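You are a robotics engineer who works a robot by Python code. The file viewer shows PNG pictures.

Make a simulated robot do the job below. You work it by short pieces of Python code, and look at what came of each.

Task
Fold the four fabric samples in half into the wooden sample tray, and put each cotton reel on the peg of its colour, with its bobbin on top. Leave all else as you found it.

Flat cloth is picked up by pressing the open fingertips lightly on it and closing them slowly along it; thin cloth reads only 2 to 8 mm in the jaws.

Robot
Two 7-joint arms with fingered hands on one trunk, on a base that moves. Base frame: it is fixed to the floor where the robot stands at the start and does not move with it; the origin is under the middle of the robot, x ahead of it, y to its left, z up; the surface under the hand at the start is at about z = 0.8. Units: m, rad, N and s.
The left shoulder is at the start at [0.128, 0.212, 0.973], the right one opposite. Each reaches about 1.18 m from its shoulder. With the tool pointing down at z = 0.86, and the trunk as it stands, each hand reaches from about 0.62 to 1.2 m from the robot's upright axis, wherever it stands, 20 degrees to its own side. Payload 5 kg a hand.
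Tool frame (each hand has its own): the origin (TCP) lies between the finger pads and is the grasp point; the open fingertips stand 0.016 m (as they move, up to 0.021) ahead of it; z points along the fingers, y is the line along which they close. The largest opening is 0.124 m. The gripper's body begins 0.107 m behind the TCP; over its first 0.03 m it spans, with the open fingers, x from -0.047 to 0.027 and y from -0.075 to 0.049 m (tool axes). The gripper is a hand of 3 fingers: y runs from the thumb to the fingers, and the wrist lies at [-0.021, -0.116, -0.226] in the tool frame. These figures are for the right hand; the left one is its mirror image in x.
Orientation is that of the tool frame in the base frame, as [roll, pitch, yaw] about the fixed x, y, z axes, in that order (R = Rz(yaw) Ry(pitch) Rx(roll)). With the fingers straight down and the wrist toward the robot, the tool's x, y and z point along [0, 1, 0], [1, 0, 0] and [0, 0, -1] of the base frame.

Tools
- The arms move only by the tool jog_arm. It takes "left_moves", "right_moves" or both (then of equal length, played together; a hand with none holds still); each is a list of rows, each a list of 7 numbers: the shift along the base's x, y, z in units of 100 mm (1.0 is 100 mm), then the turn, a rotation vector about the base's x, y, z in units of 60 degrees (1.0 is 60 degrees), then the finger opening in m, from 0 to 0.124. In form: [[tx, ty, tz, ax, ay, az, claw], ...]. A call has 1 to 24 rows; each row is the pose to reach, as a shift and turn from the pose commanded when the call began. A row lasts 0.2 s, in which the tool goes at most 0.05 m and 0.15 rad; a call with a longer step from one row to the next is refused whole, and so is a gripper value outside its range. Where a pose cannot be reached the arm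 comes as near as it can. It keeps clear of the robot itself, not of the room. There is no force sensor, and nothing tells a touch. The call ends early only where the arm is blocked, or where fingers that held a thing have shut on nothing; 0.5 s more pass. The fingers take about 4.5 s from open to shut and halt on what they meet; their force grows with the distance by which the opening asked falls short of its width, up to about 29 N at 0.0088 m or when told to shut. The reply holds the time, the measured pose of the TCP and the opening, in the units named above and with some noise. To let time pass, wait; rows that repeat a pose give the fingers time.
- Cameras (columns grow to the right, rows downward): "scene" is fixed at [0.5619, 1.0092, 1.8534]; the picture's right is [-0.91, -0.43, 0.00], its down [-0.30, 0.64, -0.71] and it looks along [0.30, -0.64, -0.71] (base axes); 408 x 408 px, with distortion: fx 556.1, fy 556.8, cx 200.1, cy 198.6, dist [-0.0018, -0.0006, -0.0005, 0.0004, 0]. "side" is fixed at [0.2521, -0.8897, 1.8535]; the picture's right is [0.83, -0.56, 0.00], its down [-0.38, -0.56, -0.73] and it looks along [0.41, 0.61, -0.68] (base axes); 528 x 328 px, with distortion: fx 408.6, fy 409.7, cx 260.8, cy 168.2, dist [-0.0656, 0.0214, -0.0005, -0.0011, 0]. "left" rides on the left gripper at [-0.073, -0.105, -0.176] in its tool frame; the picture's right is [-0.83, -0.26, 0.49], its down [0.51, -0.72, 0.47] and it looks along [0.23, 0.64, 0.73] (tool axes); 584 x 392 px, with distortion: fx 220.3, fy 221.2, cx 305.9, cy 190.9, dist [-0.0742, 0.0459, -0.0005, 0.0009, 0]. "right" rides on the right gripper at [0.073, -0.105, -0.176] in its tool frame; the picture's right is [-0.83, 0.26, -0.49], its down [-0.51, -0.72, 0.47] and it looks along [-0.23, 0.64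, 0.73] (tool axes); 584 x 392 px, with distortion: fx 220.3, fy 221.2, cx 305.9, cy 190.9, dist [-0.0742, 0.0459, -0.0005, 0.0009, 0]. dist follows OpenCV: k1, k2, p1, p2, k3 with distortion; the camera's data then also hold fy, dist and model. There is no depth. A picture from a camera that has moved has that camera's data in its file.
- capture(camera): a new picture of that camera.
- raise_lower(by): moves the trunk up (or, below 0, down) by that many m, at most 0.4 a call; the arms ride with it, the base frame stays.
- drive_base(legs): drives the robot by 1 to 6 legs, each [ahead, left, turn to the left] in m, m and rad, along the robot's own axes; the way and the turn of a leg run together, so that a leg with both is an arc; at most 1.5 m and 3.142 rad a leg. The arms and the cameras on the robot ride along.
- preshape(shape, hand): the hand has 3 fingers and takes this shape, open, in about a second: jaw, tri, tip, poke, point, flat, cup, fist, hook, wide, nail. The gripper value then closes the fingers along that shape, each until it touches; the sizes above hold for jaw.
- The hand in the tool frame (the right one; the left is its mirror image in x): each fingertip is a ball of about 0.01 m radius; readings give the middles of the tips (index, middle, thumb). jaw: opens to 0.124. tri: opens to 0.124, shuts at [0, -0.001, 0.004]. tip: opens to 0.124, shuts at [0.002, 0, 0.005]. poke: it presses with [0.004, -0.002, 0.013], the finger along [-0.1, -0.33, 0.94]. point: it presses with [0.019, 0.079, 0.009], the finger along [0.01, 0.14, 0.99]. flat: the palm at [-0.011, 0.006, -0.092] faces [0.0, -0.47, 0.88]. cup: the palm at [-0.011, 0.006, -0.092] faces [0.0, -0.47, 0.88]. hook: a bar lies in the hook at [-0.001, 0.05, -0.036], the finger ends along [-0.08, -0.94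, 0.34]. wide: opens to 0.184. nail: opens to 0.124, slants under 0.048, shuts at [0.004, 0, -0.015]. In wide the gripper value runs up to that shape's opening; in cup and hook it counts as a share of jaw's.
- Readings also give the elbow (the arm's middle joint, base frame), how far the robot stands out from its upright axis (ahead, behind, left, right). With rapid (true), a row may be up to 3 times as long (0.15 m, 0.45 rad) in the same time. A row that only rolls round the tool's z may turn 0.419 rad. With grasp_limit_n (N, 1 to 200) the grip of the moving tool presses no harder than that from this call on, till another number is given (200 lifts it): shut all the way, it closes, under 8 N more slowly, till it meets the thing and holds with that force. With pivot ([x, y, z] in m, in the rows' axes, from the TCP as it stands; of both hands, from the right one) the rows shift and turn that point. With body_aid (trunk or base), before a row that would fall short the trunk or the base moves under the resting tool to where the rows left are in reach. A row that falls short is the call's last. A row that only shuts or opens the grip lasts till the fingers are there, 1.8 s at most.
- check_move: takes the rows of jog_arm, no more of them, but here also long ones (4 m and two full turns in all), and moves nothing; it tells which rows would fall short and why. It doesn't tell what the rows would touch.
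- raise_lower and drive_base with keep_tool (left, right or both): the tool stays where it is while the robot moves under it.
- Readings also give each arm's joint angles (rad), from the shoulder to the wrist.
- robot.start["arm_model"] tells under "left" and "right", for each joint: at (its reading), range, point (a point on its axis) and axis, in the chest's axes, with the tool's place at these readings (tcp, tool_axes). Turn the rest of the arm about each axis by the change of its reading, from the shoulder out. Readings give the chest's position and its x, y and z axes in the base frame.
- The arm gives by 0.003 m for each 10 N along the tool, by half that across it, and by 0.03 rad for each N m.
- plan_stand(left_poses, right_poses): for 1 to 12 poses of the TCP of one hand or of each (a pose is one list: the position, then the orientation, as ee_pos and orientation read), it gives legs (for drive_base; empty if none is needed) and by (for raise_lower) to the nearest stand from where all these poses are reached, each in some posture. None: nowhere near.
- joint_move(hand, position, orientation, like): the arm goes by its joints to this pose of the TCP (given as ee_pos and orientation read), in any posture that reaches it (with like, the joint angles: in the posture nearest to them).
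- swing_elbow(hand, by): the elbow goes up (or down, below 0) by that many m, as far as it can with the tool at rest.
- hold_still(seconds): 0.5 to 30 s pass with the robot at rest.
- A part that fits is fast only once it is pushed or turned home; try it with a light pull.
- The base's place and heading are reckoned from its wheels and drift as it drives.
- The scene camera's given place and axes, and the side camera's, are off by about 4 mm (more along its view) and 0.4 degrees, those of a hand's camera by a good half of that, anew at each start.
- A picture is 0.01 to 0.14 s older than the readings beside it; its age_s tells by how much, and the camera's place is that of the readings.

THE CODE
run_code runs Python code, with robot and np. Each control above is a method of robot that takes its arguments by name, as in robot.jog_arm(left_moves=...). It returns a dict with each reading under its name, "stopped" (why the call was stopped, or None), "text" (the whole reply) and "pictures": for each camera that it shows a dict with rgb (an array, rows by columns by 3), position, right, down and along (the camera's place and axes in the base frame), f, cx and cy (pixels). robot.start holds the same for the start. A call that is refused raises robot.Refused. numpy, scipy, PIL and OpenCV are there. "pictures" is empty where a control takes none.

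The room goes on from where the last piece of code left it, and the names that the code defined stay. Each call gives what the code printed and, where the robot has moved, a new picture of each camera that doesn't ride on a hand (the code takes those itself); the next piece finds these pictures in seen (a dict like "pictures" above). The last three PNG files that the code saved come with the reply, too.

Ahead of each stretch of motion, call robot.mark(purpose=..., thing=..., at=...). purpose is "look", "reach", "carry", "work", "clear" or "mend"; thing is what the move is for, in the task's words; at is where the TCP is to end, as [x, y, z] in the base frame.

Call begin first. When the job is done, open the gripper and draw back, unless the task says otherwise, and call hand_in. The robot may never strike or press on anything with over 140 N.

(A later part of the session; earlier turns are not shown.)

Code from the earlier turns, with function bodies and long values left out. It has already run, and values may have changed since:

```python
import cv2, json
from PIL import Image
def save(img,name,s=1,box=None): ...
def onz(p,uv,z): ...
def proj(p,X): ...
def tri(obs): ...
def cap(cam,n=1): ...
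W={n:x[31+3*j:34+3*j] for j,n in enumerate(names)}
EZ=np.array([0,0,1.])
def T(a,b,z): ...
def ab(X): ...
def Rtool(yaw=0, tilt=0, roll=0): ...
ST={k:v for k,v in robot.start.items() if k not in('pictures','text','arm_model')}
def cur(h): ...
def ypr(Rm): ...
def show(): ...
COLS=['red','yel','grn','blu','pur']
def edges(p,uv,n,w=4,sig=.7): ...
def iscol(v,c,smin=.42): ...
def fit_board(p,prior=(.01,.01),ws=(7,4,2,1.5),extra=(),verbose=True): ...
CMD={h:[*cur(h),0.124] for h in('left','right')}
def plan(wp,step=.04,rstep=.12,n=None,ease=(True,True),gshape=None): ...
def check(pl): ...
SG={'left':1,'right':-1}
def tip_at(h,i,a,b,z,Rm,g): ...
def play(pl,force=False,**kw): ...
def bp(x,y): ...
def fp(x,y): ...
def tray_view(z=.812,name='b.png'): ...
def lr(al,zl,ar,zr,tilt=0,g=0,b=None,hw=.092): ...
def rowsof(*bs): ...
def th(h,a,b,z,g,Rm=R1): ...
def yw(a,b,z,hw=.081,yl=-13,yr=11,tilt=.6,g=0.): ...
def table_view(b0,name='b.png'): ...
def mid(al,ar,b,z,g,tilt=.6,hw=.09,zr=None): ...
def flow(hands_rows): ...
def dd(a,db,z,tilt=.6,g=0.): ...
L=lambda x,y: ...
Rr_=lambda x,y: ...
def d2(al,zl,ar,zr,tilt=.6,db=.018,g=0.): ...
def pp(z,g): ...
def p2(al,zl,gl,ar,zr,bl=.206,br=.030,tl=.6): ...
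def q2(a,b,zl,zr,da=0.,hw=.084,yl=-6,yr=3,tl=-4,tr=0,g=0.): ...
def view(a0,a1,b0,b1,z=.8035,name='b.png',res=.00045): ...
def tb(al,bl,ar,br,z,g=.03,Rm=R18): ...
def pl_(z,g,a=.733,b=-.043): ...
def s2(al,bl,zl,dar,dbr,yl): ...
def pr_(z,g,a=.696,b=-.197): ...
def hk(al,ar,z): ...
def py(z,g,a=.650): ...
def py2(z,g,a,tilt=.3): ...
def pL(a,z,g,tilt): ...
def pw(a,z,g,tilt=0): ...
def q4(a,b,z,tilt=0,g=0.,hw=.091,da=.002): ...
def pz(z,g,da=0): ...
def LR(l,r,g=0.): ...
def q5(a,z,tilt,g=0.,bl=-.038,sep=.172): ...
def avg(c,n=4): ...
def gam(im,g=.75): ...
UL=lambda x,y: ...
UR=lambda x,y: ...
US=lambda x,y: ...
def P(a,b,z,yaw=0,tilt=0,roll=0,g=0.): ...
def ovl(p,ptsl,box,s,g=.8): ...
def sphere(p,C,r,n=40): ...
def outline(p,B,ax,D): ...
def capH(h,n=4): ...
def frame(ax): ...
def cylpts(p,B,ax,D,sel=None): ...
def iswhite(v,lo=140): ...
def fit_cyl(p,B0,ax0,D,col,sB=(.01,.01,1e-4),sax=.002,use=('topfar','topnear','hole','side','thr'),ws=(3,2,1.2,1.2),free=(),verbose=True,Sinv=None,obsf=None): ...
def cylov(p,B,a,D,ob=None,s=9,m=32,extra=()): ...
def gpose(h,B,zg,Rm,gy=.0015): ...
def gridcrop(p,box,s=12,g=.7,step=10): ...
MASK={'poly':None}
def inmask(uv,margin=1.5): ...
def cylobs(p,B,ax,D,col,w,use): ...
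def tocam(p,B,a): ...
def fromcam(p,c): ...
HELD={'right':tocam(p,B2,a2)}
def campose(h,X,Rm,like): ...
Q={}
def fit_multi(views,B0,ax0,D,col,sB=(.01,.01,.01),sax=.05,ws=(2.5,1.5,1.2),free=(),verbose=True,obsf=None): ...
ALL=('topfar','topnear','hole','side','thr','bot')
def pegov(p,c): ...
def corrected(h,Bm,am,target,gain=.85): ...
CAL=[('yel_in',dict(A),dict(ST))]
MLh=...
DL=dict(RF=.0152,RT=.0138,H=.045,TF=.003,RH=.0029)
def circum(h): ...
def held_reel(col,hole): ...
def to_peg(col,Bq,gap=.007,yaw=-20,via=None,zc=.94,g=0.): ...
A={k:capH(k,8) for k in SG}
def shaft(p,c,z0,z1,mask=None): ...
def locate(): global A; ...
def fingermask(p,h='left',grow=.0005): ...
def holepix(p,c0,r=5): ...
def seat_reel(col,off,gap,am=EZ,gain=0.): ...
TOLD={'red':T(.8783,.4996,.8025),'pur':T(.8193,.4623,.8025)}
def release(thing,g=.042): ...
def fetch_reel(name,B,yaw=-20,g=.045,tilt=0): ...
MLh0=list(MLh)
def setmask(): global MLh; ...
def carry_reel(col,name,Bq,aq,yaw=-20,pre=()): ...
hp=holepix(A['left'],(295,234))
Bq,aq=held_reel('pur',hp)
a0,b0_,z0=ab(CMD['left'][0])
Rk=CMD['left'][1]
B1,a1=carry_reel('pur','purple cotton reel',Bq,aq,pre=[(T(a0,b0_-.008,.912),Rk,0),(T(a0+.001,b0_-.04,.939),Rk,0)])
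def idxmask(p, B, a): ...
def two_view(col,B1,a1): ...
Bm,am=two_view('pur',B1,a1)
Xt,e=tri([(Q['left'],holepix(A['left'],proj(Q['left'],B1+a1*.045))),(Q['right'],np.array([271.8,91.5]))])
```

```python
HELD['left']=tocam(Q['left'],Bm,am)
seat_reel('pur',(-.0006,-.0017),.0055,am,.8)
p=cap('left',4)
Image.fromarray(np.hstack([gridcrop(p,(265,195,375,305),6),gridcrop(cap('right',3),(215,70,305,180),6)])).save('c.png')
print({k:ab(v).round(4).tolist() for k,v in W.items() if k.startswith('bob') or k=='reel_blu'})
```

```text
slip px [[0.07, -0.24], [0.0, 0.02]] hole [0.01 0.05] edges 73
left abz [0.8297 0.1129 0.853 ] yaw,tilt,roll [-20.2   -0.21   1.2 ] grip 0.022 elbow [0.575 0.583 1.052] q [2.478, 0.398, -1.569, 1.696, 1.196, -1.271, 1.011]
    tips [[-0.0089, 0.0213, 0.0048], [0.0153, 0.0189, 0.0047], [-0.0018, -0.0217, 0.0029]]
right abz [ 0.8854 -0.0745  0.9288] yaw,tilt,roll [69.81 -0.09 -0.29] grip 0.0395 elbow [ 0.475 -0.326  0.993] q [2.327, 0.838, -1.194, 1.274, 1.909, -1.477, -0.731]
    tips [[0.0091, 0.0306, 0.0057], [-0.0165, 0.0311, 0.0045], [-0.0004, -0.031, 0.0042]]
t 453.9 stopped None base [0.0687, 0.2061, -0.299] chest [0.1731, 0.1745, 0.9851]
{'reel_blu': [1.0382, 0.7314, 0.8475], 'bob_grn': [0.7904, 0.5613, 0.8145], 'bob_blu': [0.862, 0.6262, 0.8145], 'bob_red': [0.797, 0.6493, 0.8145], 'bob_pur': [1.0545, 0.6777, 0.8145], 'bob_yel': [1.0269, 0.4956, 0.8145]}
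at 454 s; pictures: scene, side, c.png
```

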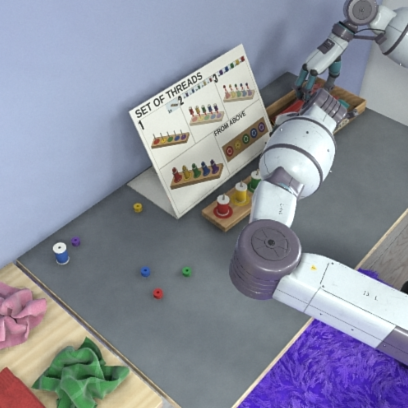

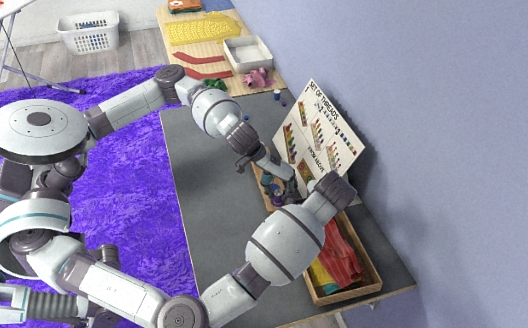

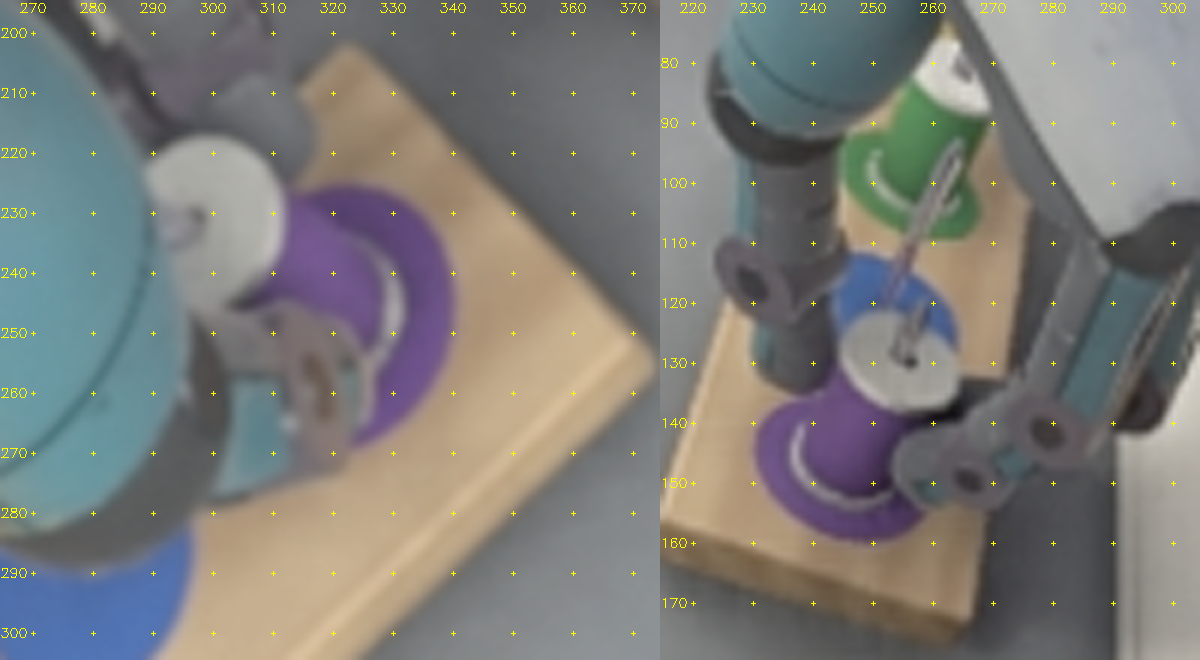

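```python
locate()
X,Rm=cur('left'); sh=np.array(Q['left']['position'])-np.array(A['left']['position']); Xt_=X+sh
L=[]
for xx,col in((-.009,(255,0,255)),(.016,(0,255,0))):
    for y in(.03,.04,.05,.06,.07):
        L.append((proj(Q['right'],[Xt_+Rm@np.array([xx,y,z]) for z in np.arange(-.14,.011,.01)]),col))
Image.fromarray(ovl(Q['right'],L,(215,10,365,170),7)).save('a.png')
pl_=CAL[0][1]['left']; ql,_=fit_board(pl_,prior=(.006,.004),verbose=False)
print(proj(ql,W['reel_blu']))
MASK['poly']=None
Bb,_,_,_=fit_cyl(ql,W['reel_blu']-EZ*.045,EZ,DL,'blu',ws=(5,3,2,1.2))
```

```text
board fit [('red', 1), ('yel', 26), ('grn', 41), ('blu', 33), ('pur', 29)] rms px 0.127 dpos abz [ 0.0035 -0.0019  0.003 ] drot [-0.45  0.16 -0.23] bias -0.08
board fit [('red', 0), ('yel', 0), ('grn', 9), ('blu', 17), ('pur', 36)] rms px 0.099 dpos abz [-0.0015  0.0055 -0.0022] drot [0.03 0.03 0.25] bias -0.0
[208.4849 341.343 ]
blu B [1.0401 0.7317 0.8025] tilt deg [-0.18 -0.04] {} {'topfar': (37, -0.03, 0.08), 'topnear': (21, -0.13, 0.29), 'hole': (16, -0.06, 0.16), 'thr': (31, 0.33, 0.16), 'side': (26, -0.09, 0.14)}
at 454 s; pictures: a.png
```

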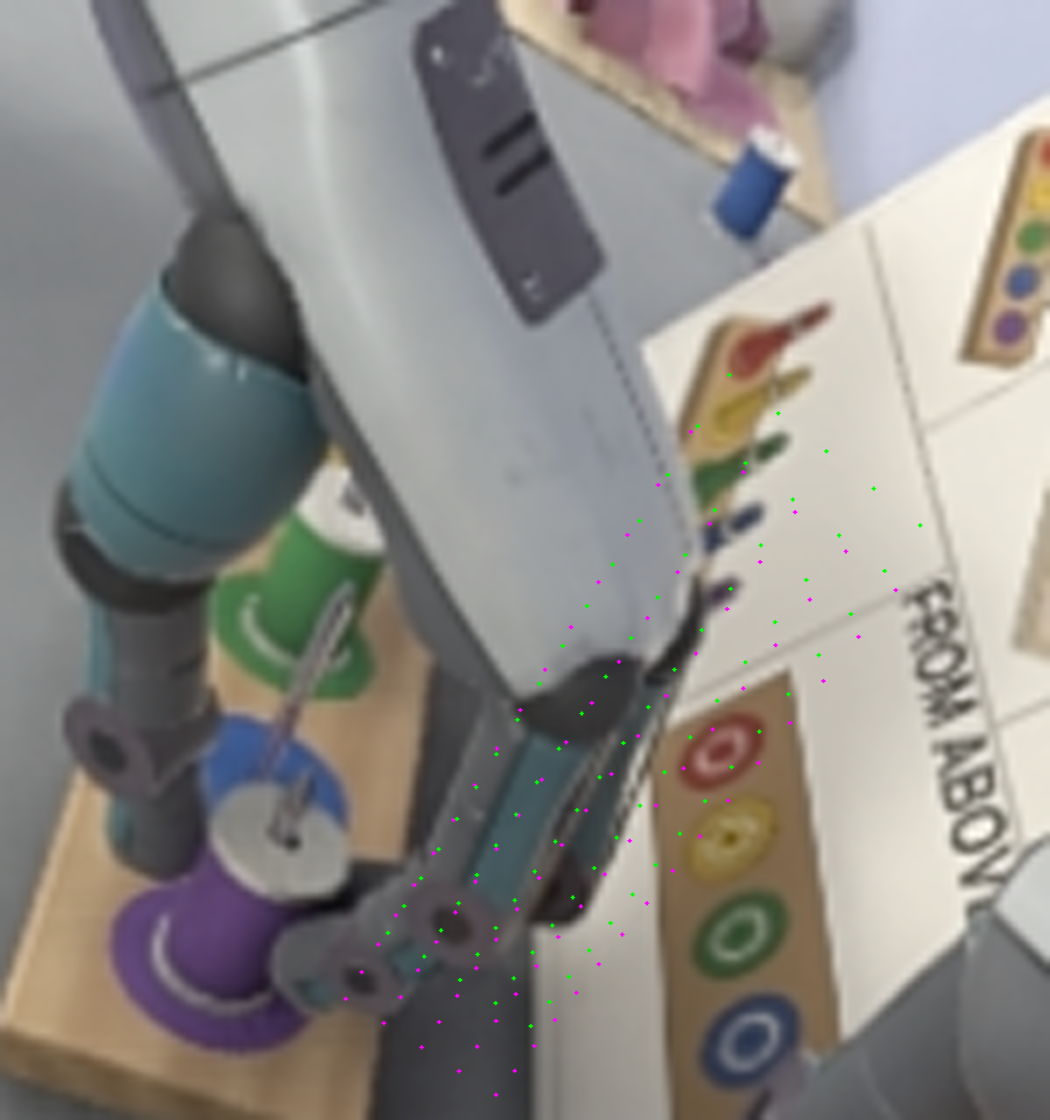

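```python
release('purple cotton reel')
X0,R0_,_=CMD['left']; Rg=Rtool(-3,5); g=.043
Bt_=T(1.0401-.005,.7317+.002,.8025); Xg=gpose('left',Bt_,.027,Rg,gy=-.001)+EZ*.001
robot.mark(purpose="reach",thing="blue cotton reel",at=Xg.tolist())
a0,b0_,z0=ab(X0)
pl=plan({'left':[(X0+EZ*.032,R0_,g),(T(a0+.001,b0_+.018,.914),R0_,g),P(.85,.40,.922,-14,1,0,g),P(.93,.60,.915,-8,3,0,g),(Xg+T(-.016,-.02,.06),Rg,g),(Xg+T(-.003,0,.04),Rg,g)]},step=.042)
print(len(pl['left']),check(pl)); play(pl); show()
A['left']=cap('left',8); MASK['poly']=[(x_,y_+10) if 5<=i<=11 else (x_,y_) for i,(x_,y_) in enumerate(MLh0)]
Bb,ab_,_,ob=fit_cyl(A['left'],Bt_,EZ,DL,'blu',ws=(5,3,2,1.2))
Image.fromarray(cylov(A['left'],Bb,ab_,DL,ob,s=8,m=50)).save('a.png'); save(A['left']['rgb'],'b.png',2)
```

```text
open 0.0427
20 every row is in reach
left abz [1.0321 0.7307 0.8731] yaw,tilt,roll [-3.24  5.08 -0.06] grip 0.043 elbow [0.463 0.771 1.008] q [2.396, 0.864, -1.463, 0.977, 1.482, -1.023, 0.061]
    tips [[-0.0077, 0.0311, 0.0046], [0.0164, 0.0311, 0.0047], [-0.0003, -0.0319, 0.0034]]
right abz [ 0.8852 -0.0746  0.9291] yaw,tilt,roll [69.81 -0.09 -0.29] grip 0.0395 elbow [ 0.475 -0.326  0.994] q [2.327, 0.838, -1.194, 1.274, 1.909, -1.477, -0.731]
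    tips [[0.0091, 0.0306, 0.0057], [-0.0165, 0.0311, 0.0045], [-0.0004, -0.031, 0.0042]]
t 460.0 stopped None base [0.0686, 0.2061, -0.299] chest [0.1728, 0.1746, 0.9852]
blu B [1.0338 0.7327 0.8024] tilt deg [-0.23 -0.14] {} {'topfar': (37, 0.04, 0.08), 'topnear': (16, -0.08, 0.08), 'hole': (16, 0.08, 0.12), 'thr': (30, 0.42, 0.31), 'side': (9, -0.13, 0.3)}
at 460 s; pictures: scene, side, a.png, b.png
```

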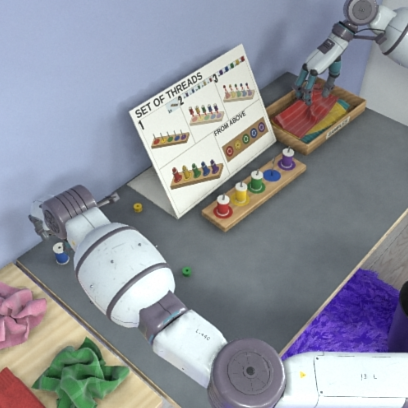

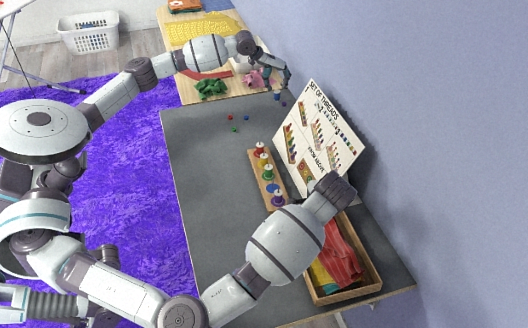

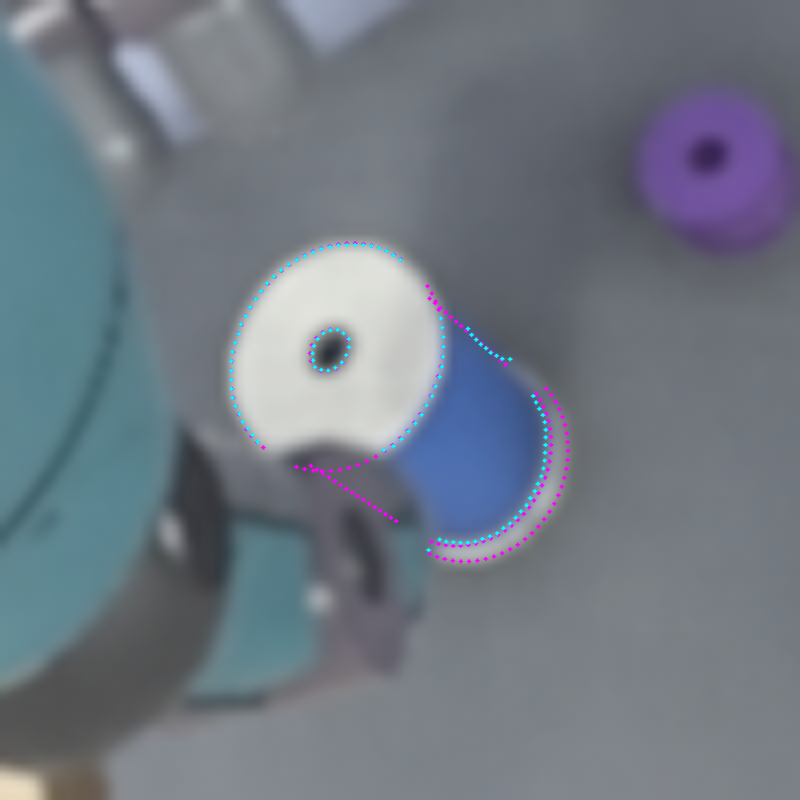

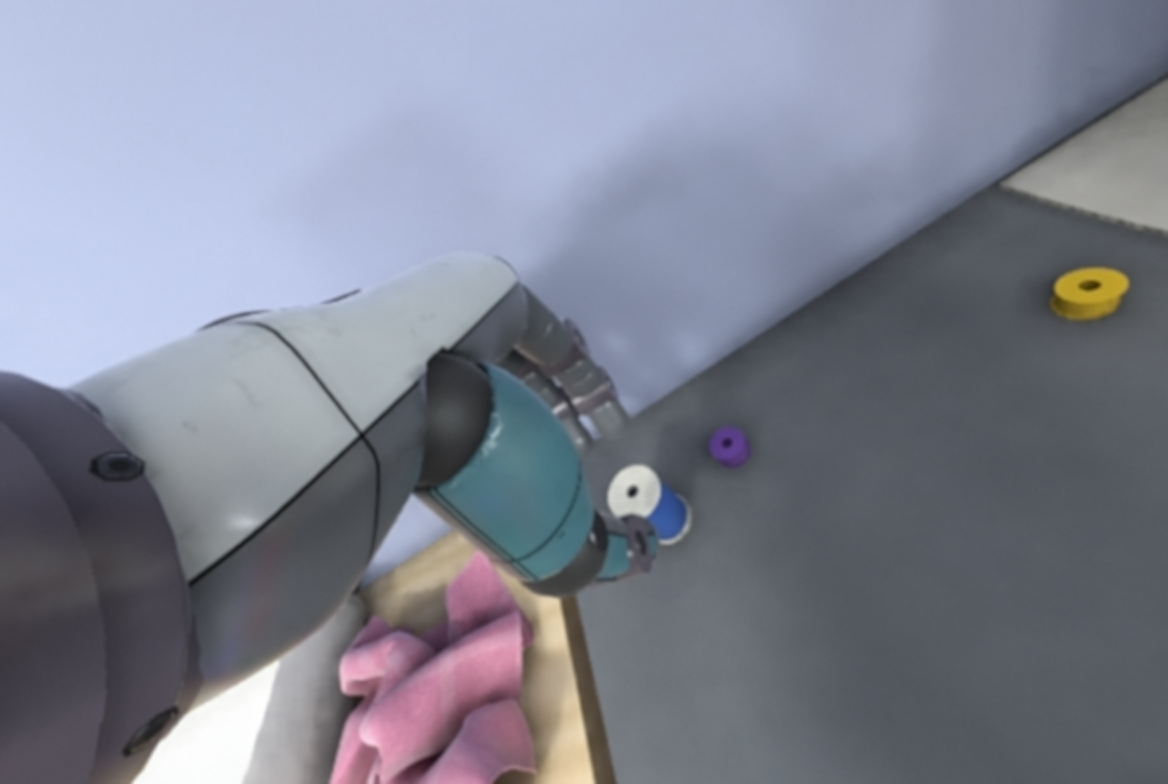

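```python
PICS={'bluehover':A['left']}
Xg=gpose('left',Bb,.027,Rg,gy=-.0015)+EZ*.001
pl=plan({'left':[(Xg+EZ*.026,Rg,g),(Xg,Rg,g)]},step=.016); pl['left']+=[(Xg,Rg,0.)]
play(pl,grasp_limit_n=6); show()
A['left']=cap('left',8); PICS['bluegrip']=A['left']
setmask(); hp=holepix(A['left'],(297,231)); print(hp)
Bq,aq=held_reel('blu',hp); HELD['left']=tocam(A['left'],Bq,aq)
```

```text
left abz [1.0344 0.7296 0.8325] yaw,tilt,roll [-3.13  5.08 -0.06] grip 0.021 elbow [0.461 0.774 0.993] q [2.36, 0.873, -1.489, 0.995, 1.484, -0.963, 0.075]
    tips [[-0.0076, 0.0178, 0.0054], [0.0161, 0.017, 0.0055], [-0.0009, -0.0243, 0.0026]]
right abz [ 0.8854 -0.0745  0.9288] yaw,tilt,roll [69.81 -0.09 -0.29] grip 0.0395 elbow [ 0.475 -0.326  0.993] q [2.328, 0.838, -1.194, 1.276, 1.909, -1.477, -0.731]
    tips [[0.0091, 0.0306, 0.0057], [-0.0165, 0.0311, 0.0045], [-0.0004, -0.031, 0.0042]]
t 462.7 stopped None base [0.0687, 0.2061, -0.299] chest [0.1733, 0.1743, 0.9845]
[294.7242 234.1224]
blu B [1.033  0.7326 0.8025] tilt deg [-1.33 -0.14] {}
     {'topfar': (13, 0.01, 0.1), 'topnear': (11, 0.02, 0.12), 'hole': (11, 0.02, 0.2), 'bot': (18, -0.13, 0.12), 'thr': (14, 0.1, 0.14), 'side': (11, -0.06, 0.28)}
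in tool [ 0.0028 -0.0024  0.0028] tips circle (array([ 0.0036, -0.002 ]), np.float64(0.022747072814251146))
at 463 s; pictures: scene, side, a.png
```

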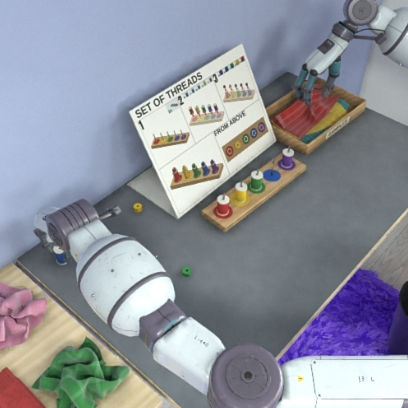

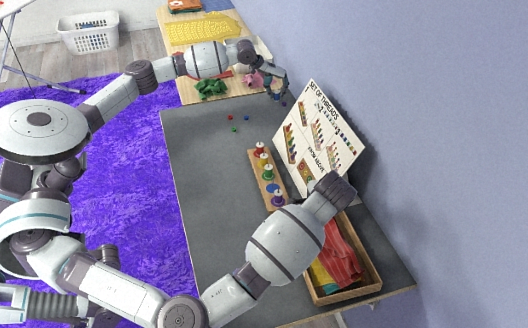

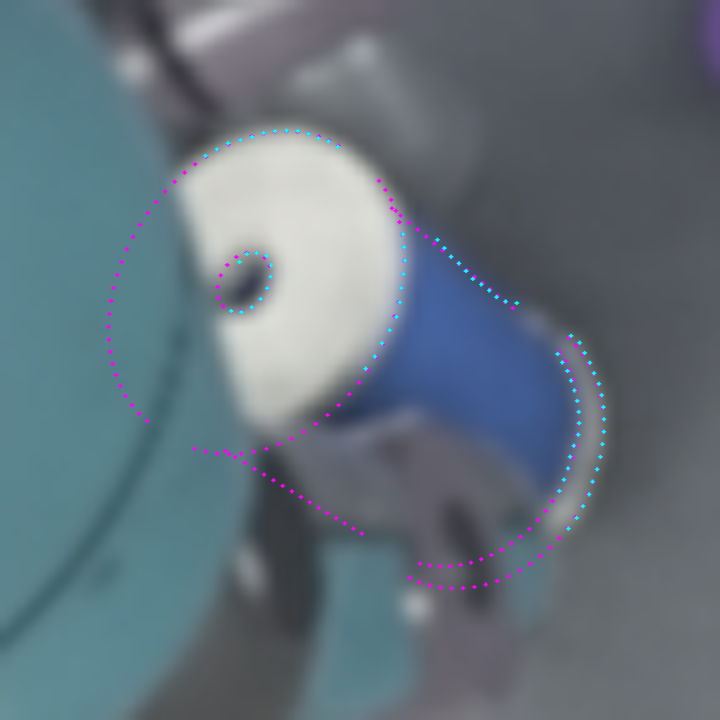

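```python
a0,b0_,z0=ab(CMD['left'][0])
B1,a1=carry_reel('blu','blue cotton reel',Bq,aq,yaw=-15,pre=[P(a0-.03,b0_-.025,.905,-4,5),P(.91,.58,.938,-9,4.6),P(.85,.40,.941,-13,4.3)])
Bm,am=two_view('blu',B1,a1)
```

```text
23 rows
left abz [0.8333 0.1747 0.9228] yaw,tilt,roll [-14.93   4.39  -0.11] grip 0.0206 elbow [0.547 0.637 1.077] q [2.543, 0.52, -1.522, 1.773, 1.194, -1.306, 1.056]
    tips [[-0.0076, 0.0178, 0.0054], [0.0156, 0.017, 0.0053], [-0.0012, -0.0238, 0.004]]
right abz [ 0.8856 -0.0747  0.9286] yaw,tilt,roll [69.81 -0.09 -0.29] grip 0.0395 elbow [ 0.475 -0.326  0.994] q [2.327, 0.838, -1.194, 1.274, 1.908, -1.477, -0.731]
    tips [[0.0091, 0.0306, 0.0057], [-0.0165, 0.0311, 0.0045], [-0.0004, -0.031, 0.0042]]
t 467.8 stopped None base [0.0687, 0.2061, -0.299] chest [0.1733, 0.1744, 0.9853]
board fit [('red', 44), ('yel', 51), ('grn', 40), ('blu', 56), ('pur', 46)] rms px 0.126 dpos abz [ 0.0047 -0.0022  0.0027] drot [-0.31  0.21 -0.15] bias -0.14
board fit [('red', 0), ('yel', 16), ('grn', 27), ('blu', 36), ('pur', 51)] rms px 0.116 dpos abz [-0.0003  0.0047 -0.0018] drot [0.09 0.14 0.4 ] bias -0.01
blu B [0.8366 0.1735 0.8948] tilt deg [-1.71  0.81] {}
     {'topfar': (11, 0.03, 0.19), 'topnear': (9, 0.04, 0.23), 'hole': (11, -0.03, 0.11), 'bot': (19, -0.09, 0.11), 'thr': (15, 0.14, 0.2), 'side': (11, -0.19, 0.46)}
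left alone [-0.0002 -0.0015  0.0074]
blu B [0.8374 0.1735 0.8938] tilt deg [-1.72  0.91] {}
     {'topfar': (11, -0.03, 0.21), 'topnear': (9, 0.06, 0.22), 'hole': (11, 0.0, 0.08), 'bot': (19, -0.13, 0.15), 'thr': (15, 0.11, 0.24), 'side': (11, -0.13, 0.46)}
     {'topfar': (13, 0.0, 0.18), 'topnear': (15, -0.0, 0.14), 'hole': (14, -0.14, 0.26), 'bot': (29, -0.09, 0.24), 'thr': (32, -0.06, 0.17)}
foot - tip [ 0.0006 -0.0014  0.0064]
at 468 s; pictures: scene, side, b.png, a.png
```

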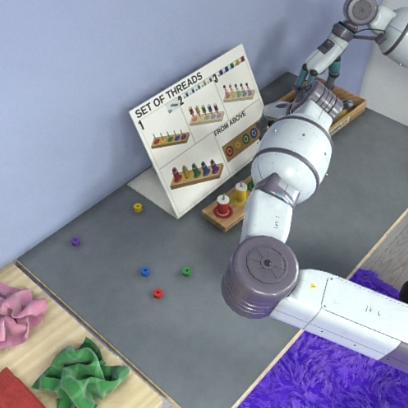

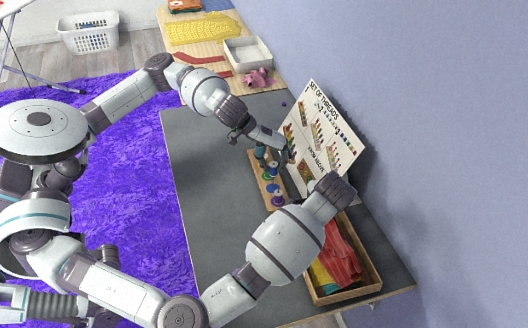

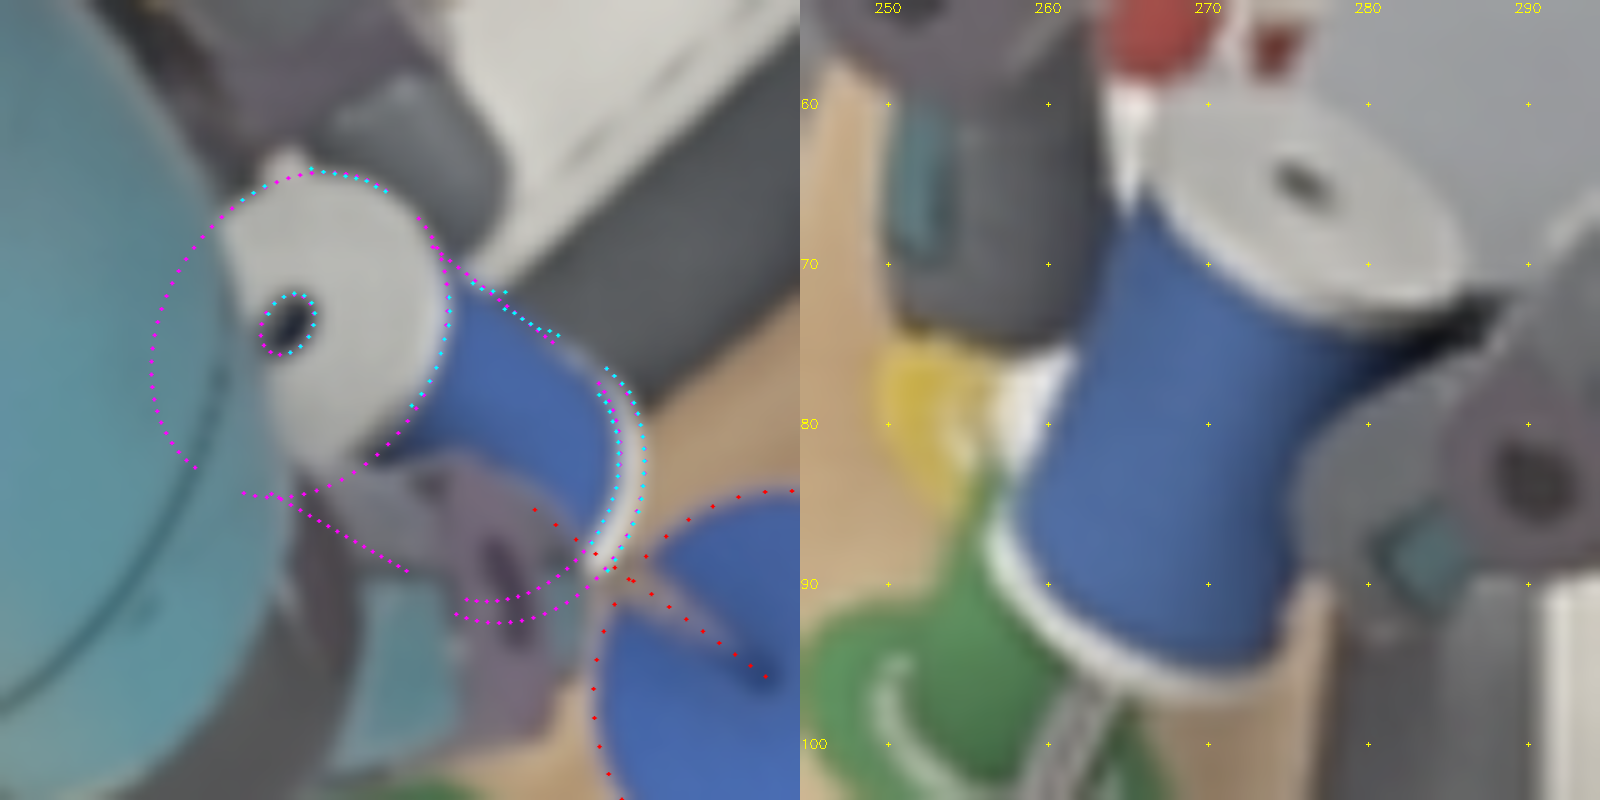

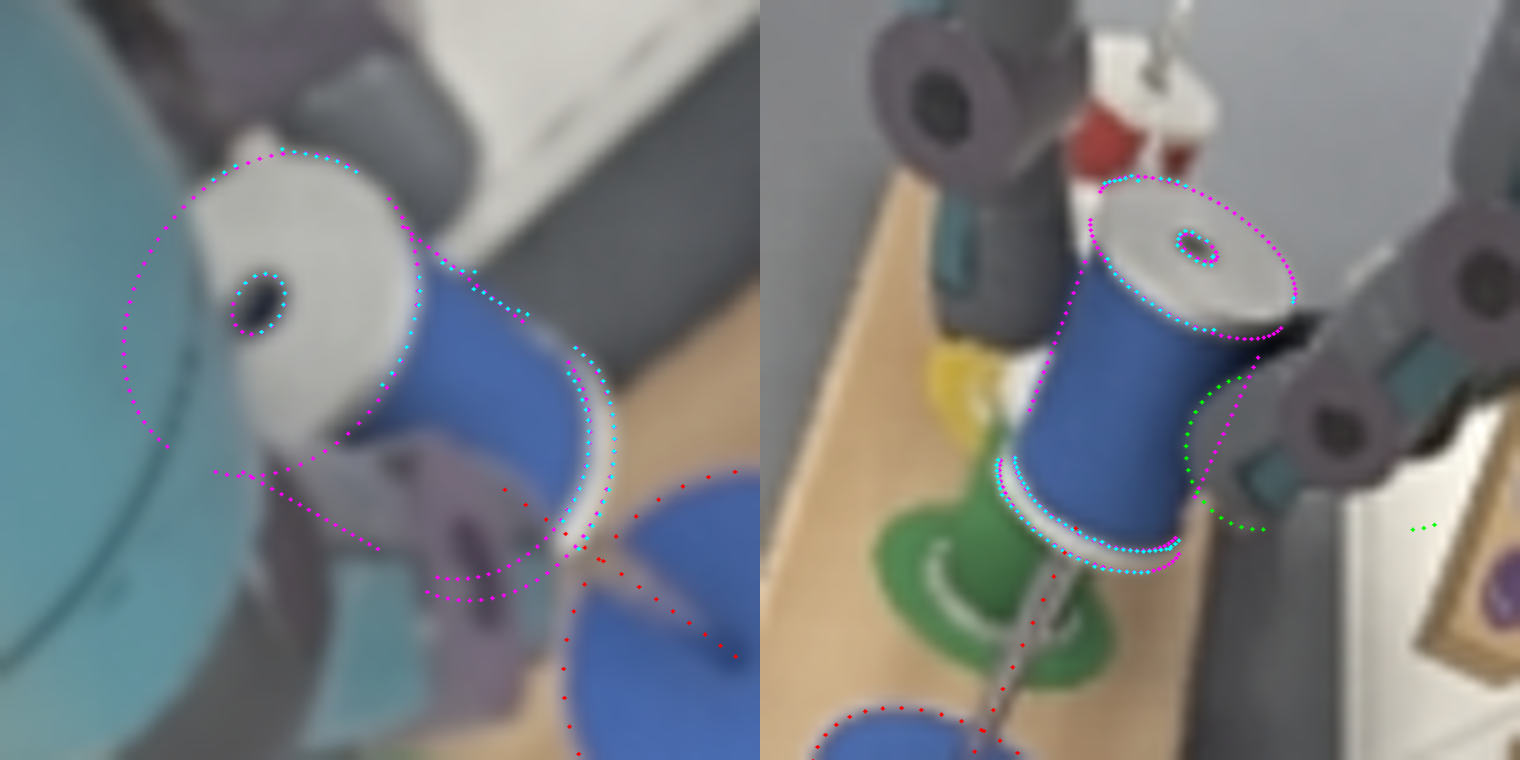

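```python
HELD['left']=tocam(Q['left'],Bm,am); PICS['bluepeg']=dict(A)
seat_reel('blu',(.0005,-.0014),.0064,am,.85)
locate(); PICS['blueseat']=dict(A)
Image.fromarray(np.hstack([gridcrop(A['left'],(265,195,375,305),6),gridcrop(A['right'],(215,50,305,160),6)])).save('c.png')
# bobbins as the left camera saw them
ims=[]
for key,p,c in [('pur',PICS['bluehover'],'pur'),('yel',PICS['bluehover'],'yel'),('grn',CAL[0][1]['left'],'grn'),('blu',CAL[0][1]['left'],'blu')]:
    uv=proj(p,W['bob_'+c]+T(-.005,.002,-.005)).round().astype(int); ims.append(gridcrop(p,(uv[0]-22,uv[1]-22,uv[0]+22,uv[1]+22),16,.8))
Image.fromarray(np.vstack([np.hstack(ims[:2]),np.hstack(ims[2:])])).save('a.png')
```

```text
slip px [[0.08, 0.07], [0.05, 0.04]] hole [-0.07  0.11] edges 72
left abz [0.8338 0.1761 0.8519] yaw,tilt,roll [-14.99   2.9    0.17] grip 0.0206 elbow [0.553 0.64  1.044] q [2.475, 0.525, -1.573, 1.798, 1.126, -1.265, 1.093]
    tips [[-0.0076, 0.0178, 0.0054], [0.0156, 0.017, 0.0053], [-0.0012, -0.0238, 0.004]]
right abz [ 0.8855 -0.0746  0.9288] yaw,tilt,roll [69.81 -0.09 -0.29] grip 0.0395 elbow [ 0.475 -0.326  0.993] q [2.328, 0.838, -1.194, 1.276, 1.909, -1.477, -0.73]
    tips [[0.0091, 0.0306, 0.0057], [-0.0165, 0.0311, 0.0045], [-0.0004, -0.031, 0.0042]]
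t 470.8 stopped None base [0.0687, 0.2061, -0.299] chest [0.1736, 0.1744, 0.9841]
board fit [('red', 37), ('yel', 49), ('grn', 24), ('blu', 29), ('pur', 50)] rms px 0.123 dpos abz [ 0.0043 -0.0024  0.0025] drot [-0.3   0.13 -0.13] bias -0.09
board fit [('red', 5), ('yel', 7), ('grn', 0), ('blu', 17), ('pur', 51)] rms px 0.136 dpos abz [-0.0007  0.0057  0.0008] drot [-0.25  0.26  0.34] bias 0.03
at 471 s; pictures: scene, side, c.png, a.png
```

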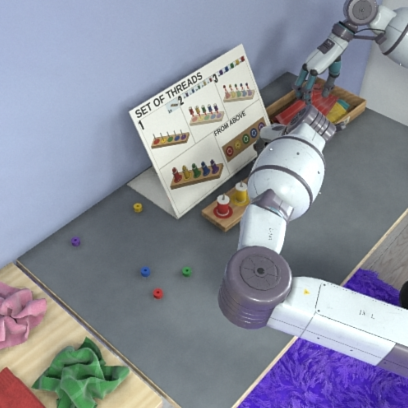

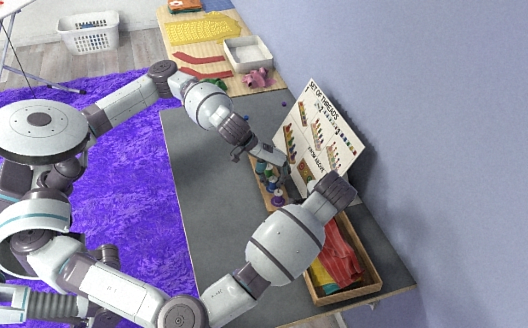

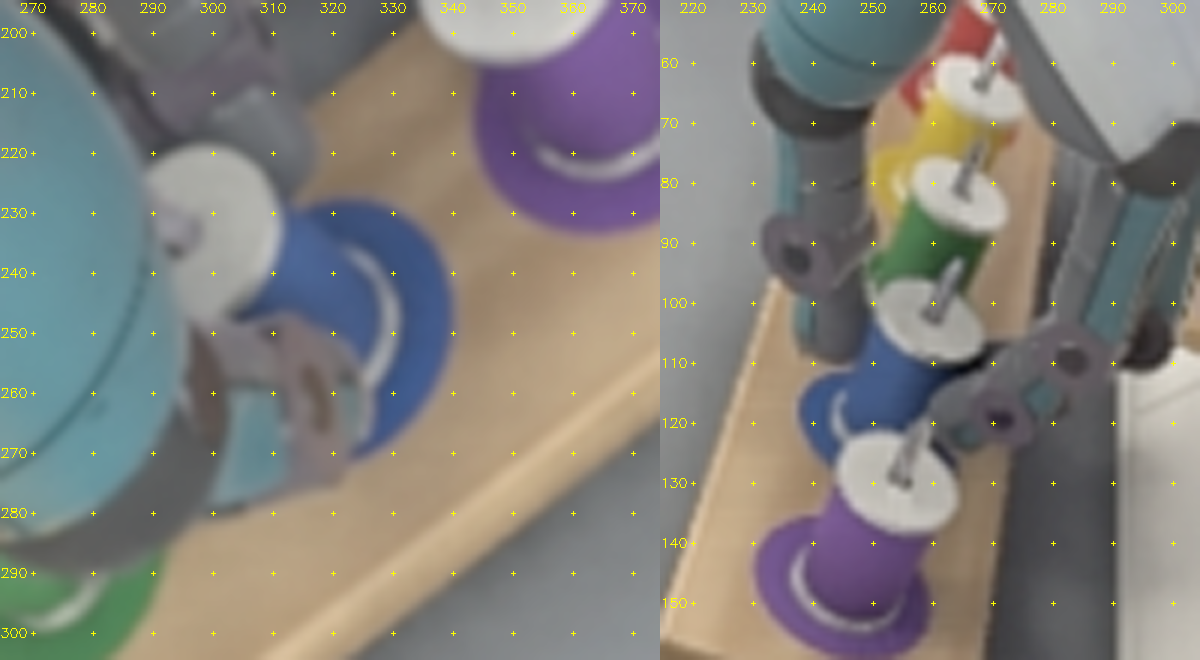

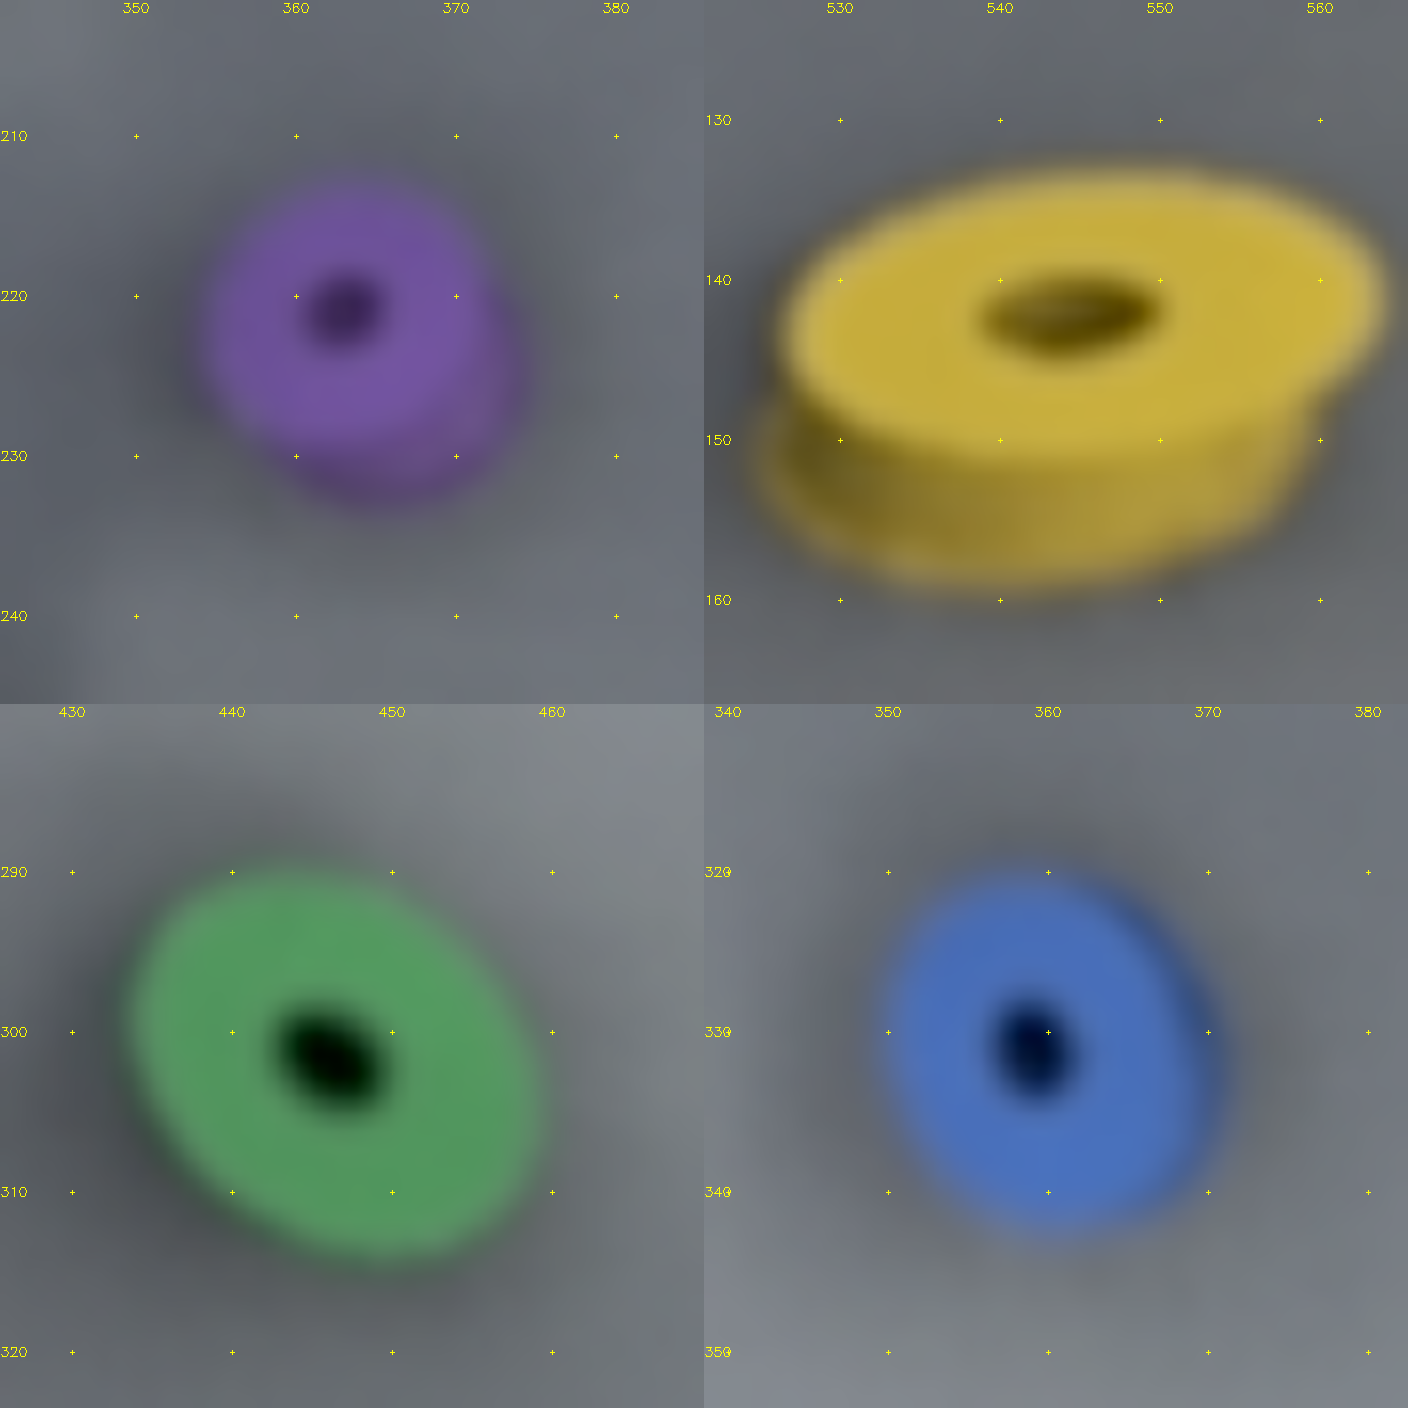

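```python
def bobobs(p,B,ax,D,col,w,use):
    ob={}
    for k,(X,t,nn,vis) in cylpts(p,B,ax,D).items():
        if k not in use: continue
        uv=proj(p,X); tt=proj(p,X+t*1e-4)-uv; n=np.stack([tt[:,1],-tt[:,0]],1); n/=np.linalg.norm(n,axis=1)[:,None]
        n*=np.sign(np.sum(n*(proj(p,X+nn*1e-4)-uv),1))[:,None]
        e,g,vi,vo,ok=edges(p,uv,n,min(w,1.5) if k=='hole' else w,sig=.5)
        if k=='hole': ok&=iscol(vo,col,.3)&(vo.mean(-1)-vi.mean(-1)>12)
        else: ok&=iscol(vi,col,.33)&~iscol(vo,col,.28)
        ok&=vis&(g>3)&~inmask(e)&~inmask(uv)
        ob[k]=(np.where(ok)[0],e[ok],n[ok])
    return ob
DB=dict(RF=.0105,RT=.0098,H=.012,TF=.0015,RH=.003); UB=('topfar','hole','bot')
ims=[]; TB={}
for p,c,hp_ in [(PICS['bluehover'],'pur',(363,221)),(PICS['bluehover'],'yel',(544.3,142.2)),(CAL[0][1]['left'],'grn',(446.2,301.4)),(CAL[0][1]['left'],'blu',(359.1,331.2))]:
    Bi=onz(p,hp_,.8145)-EZ*.012
    B,a,D2,o=fit_multi([(p,None,UB)],Bi,EZ,DB,c,sB=(.01,.01,1e-4),sax=.001,free=('RF','H','RH'),obsf=bobobs)
    TB[c]=Bi; print('  hole on z',ab(Bi),'true',ab(W['bob_'+c]))
    ims.append(cylov(p,B,a,D2,o[0],s=12,m=25))
Image.fromarray(np.vstack([np.hstack(ims[:2]),np.hstack(ims[2:])])).save('a.png')
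p=PICS['bluegrip']; hp_=holepix(p,proj(p,TB['pur']+EZ*.012),4); print('pur again',ab(onz(p,hp_,.8145)))
for nm,p in(('peg',PICS['bluepeg']['left']),('seat',PICS['blueseat']['left'])): print(nm,{c:proj(p,W['bob_'+c]).round() for c in COLS})
```

```text
pur B [1.0501 0.6791 0.8025] tilt deg [ 0. -0.] {'RF': 0.01047, 'H': 0.01197, 'RH': 0.00279}
     {'topfar': (37, 0.0, 0.08), 'hole': (16, 0.0, 0.11), 'bot': (19, 0.07, 0.5)}
  hole on z [1.0502 0.679  0.8025] true [1.0545 0.6777 0.8145]
yel B [1.0224 0.4984 0.8025] tilt deg [-0.01  0.01] {'RF': 0.01054, 'H': 0.01168, 'RH': 0.00305}
     {'topfar': (37, -0.02, 0.07), 'hole': (16, 0.02, 0.14), 'bot': (34, 0.03, 0.17)}
  hole on z [1.0221 0.4987 0.8025] true [1.0269 0.4956 0.8145]
grn B [0.7866 0.5631 0.8025] tilt deg [-0.  0.] {'RF': 0.01075, 'H': 0.00614, 'RH': 0.00266}
     {'topfar': (41, -0.01, 0.07), 'hole': (16, 0.0, 0.11), 'bot': (18, 0.25, 0.1)}
  hole on z [0.7864 0.5633 0.8025] true [0.7904 0.5613 0.8145]
blu B [0.8589 0.6286 0.8025] tilt deg [-0. -0.] {'RF': 0.01061, 'H': 0.00751, 'RH': 0.00267}
     {'topfar': (37, -0.01, 0.07), 'hole': (16, 0.0, 0.1), 'bot': (9, 0.3, 0.25)}
  hole on z [0.8575 0.6279 0.8025] true [0.862  0.6262 0.8145]
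pur again [1.05   0.679  0.8145]
peg {'red': array([ 23., 630.]), 'yel': array([177., 294.]), 'grn': array([113., 534.]), 'blu': array([ 98., 466.]), 'pur': array([116., 337.])}
seat {'red': array([-166.,  794.]), 'yel': array([142., 285.]), 'grn': array([  0., 620.]), 'blu': array([ 12., 508.]), 'pur': array([ 74., 336.])}
at 471 s; pictures: a.png
```

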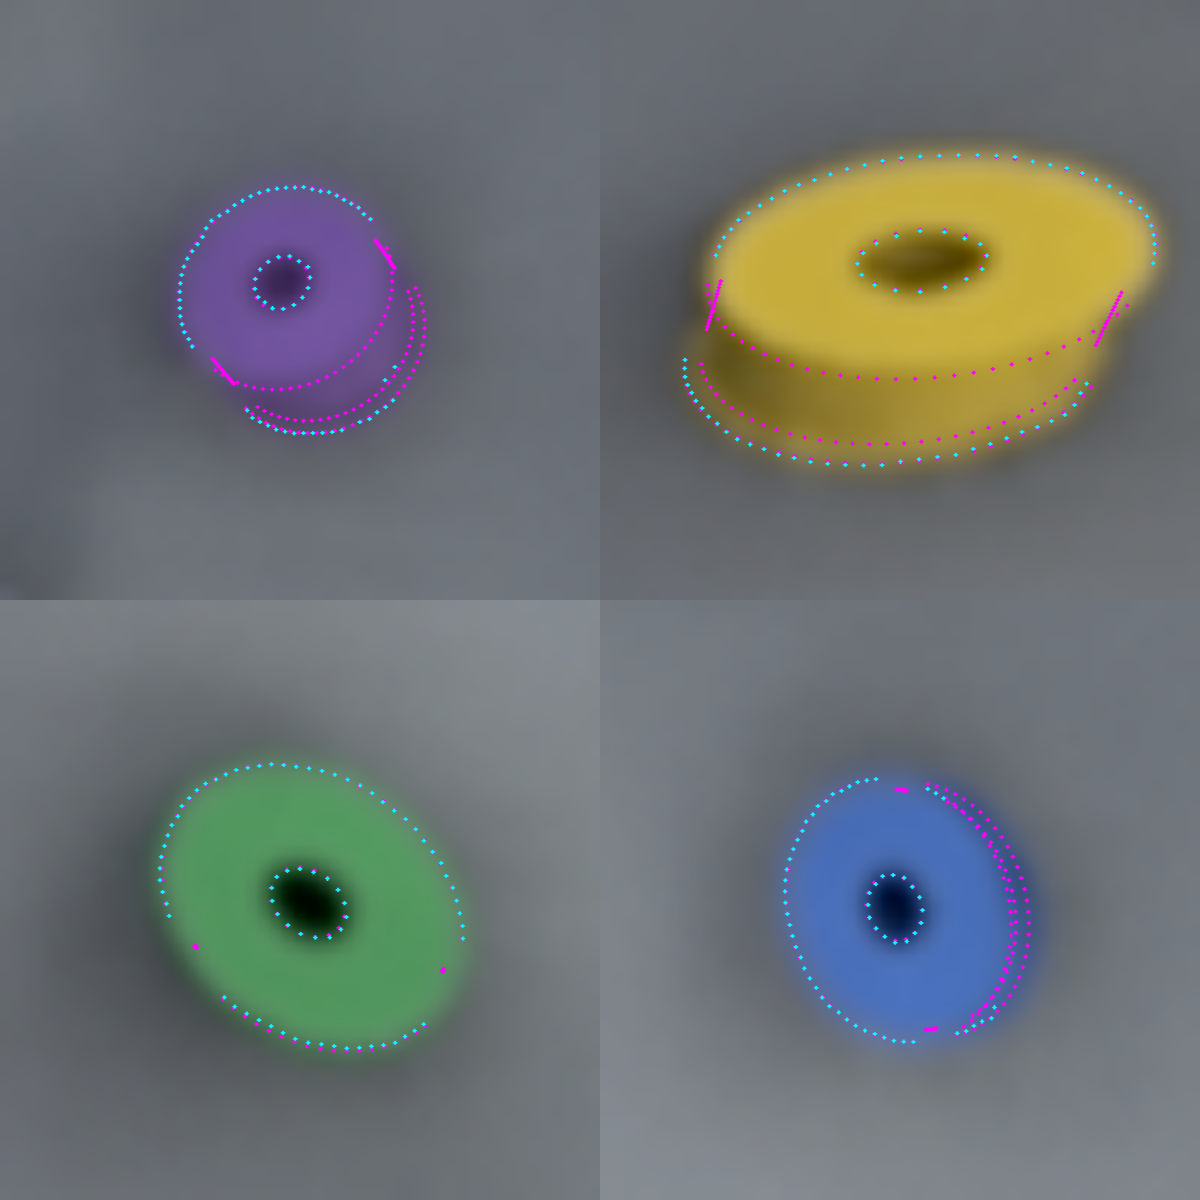

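```python
TB['red']=T(.7928,.6513,.8025); TB['yel']=T(1.0224,.4984,.8025)
DB=dict(RF=.0105,RT=.0098,H=.012,TF=.0015,RH=.0028)
GB=.033
def bobpose(B,yaw,tilt=2.,z=.8168):
    Rg=Rtool(yaw,tilt); X=B-Rg@np.array([.003,-.0005,.0045]); X[2]=z; return X,Rg
def reach_bob(name,B,yaw=-20,tilt=2.,via=(),z=.8168,g0=None,stop=0.):
    X0,R0_,g_=CMD['left']; Xg,Rg=bobpose(B,yaw,tilt,z)
    robot.mark(purpose="reach",thing=name,at=Xg.tolist())
    a0,b0_,z0=ab(X0); ag,bg,zg=ab(Xg); Rm_=Rtool(ypr(R0_)[0],2)
    w=[(T(a0,b0_,max(z0+.02,.888)),R0_,g_),(T(a0,b0_+.018,.916),R0_,g_)]
    if b0_<.33: w+=[(T(a0+.3*(ag-a0)*(not via),.385,.916),Rm_,GB)]
    w+=list(via)
    pa,pb=ab(w[-1][0])[:2]; d=np.array([ag-pa,bg-pb]); d/=np.linalg.norm(d)
    w+=[(T(ag-.03*d[0],bg-.03*d[1],.872),Rg,GB),(Xg+EZ*.028,Rg,GB)]
    pl=plan({'left':w},step=.036,ease=(True,False))
    pl['left']+=[(Xg+EZ*dz,Rg,GB) for dz in(.014,.005,.001,0) if dz>=stop]
    print([ab(r[0]).round(3).tolist() for r in pl['left']])
    play(pl); show(); A['left']=cap('left',8)
    return Xg,Rg
release('blue cotton reel')
Xg,Rg=reach_bob('green bobbin',TB['grn'])
p=A['left']; MASK['poly']=None
hp=holepix(p,proj(p,TB['grn']+EZ*.012),4); Bt_=onz(p,hp,.8145); X,Rm=cur('left'); print('top hole',ab(Bt_),'in tool',Rm.T@(Bt_-X))
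Image.fromarray(np.hstack([gridcrop(p,(275,200,345,275),11),gridcrop(cap('right',4),(225,0,295,75),11)])).save('a.png')
```

```text
open 0.042
[[0.834, 0.176, 0.87], [0.834, 0.178, 0.897], [0.834, 0.203, 0.916], [0.832, 0.238, 0.916], [0.831, 0.272, 0.916], [0.828, 0.307, 0.916], [0.825, 0.341, 0.916], [0.821, 0.375, 0.916], [0.815, 0.409, 0.914], [0.809, 0.442, 0.908], [0.803, 0.475, 0.898], [0.796, 0.506, 0.885], [0.79, 0.536, 0.869], [0.786, 0.56, 0.845], [0.786, 0.56, 0.831], [0.786, 0.56, 0.822], [0.786, 0.56, 0.818], [0.786, 0.56, 0.817]]
left abz [0.7849 0.5604 0.817 ] yaw,tilt,roll [-20.2    2.21  -0.11] grip 0.0325 elbow [0.313 0.873 0.988] q [2.382, 1.244, -1.522, 1.925, 1.4, -1.035, 0.384]
    tips [[-0.0082, 0.0267, 0.0046], [0.0144, 0.0267, 0.0049], [0.0002, -0.027, 0.0032]]
right abz [ 0.8851 -0.0745  0.9293] yaw,tilt,roll [69.81 -0.09 -0.29] grip 0.0395 elbow [ 0.475 -0.326  0.993] q [2.328, 0.838, -1.194, 1.276, 1.909, -1.477, -0.731]
    tips [[0.0091, 0.0306, 0.0057], [-0.0165, 0.0311, 0.0045], [-0.0004, -0.031, 0.0042]]
t 475.8 stopped None base [0.0687, 0.2061, -0.299] chest [0.1728, 0.1745, 0.9845]
top hole [0.7839 0.5615 0.8145] in tool [ 0.0007 -0.0014  0.0024]
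at 476 s; pictures: scene, side, a.png
```

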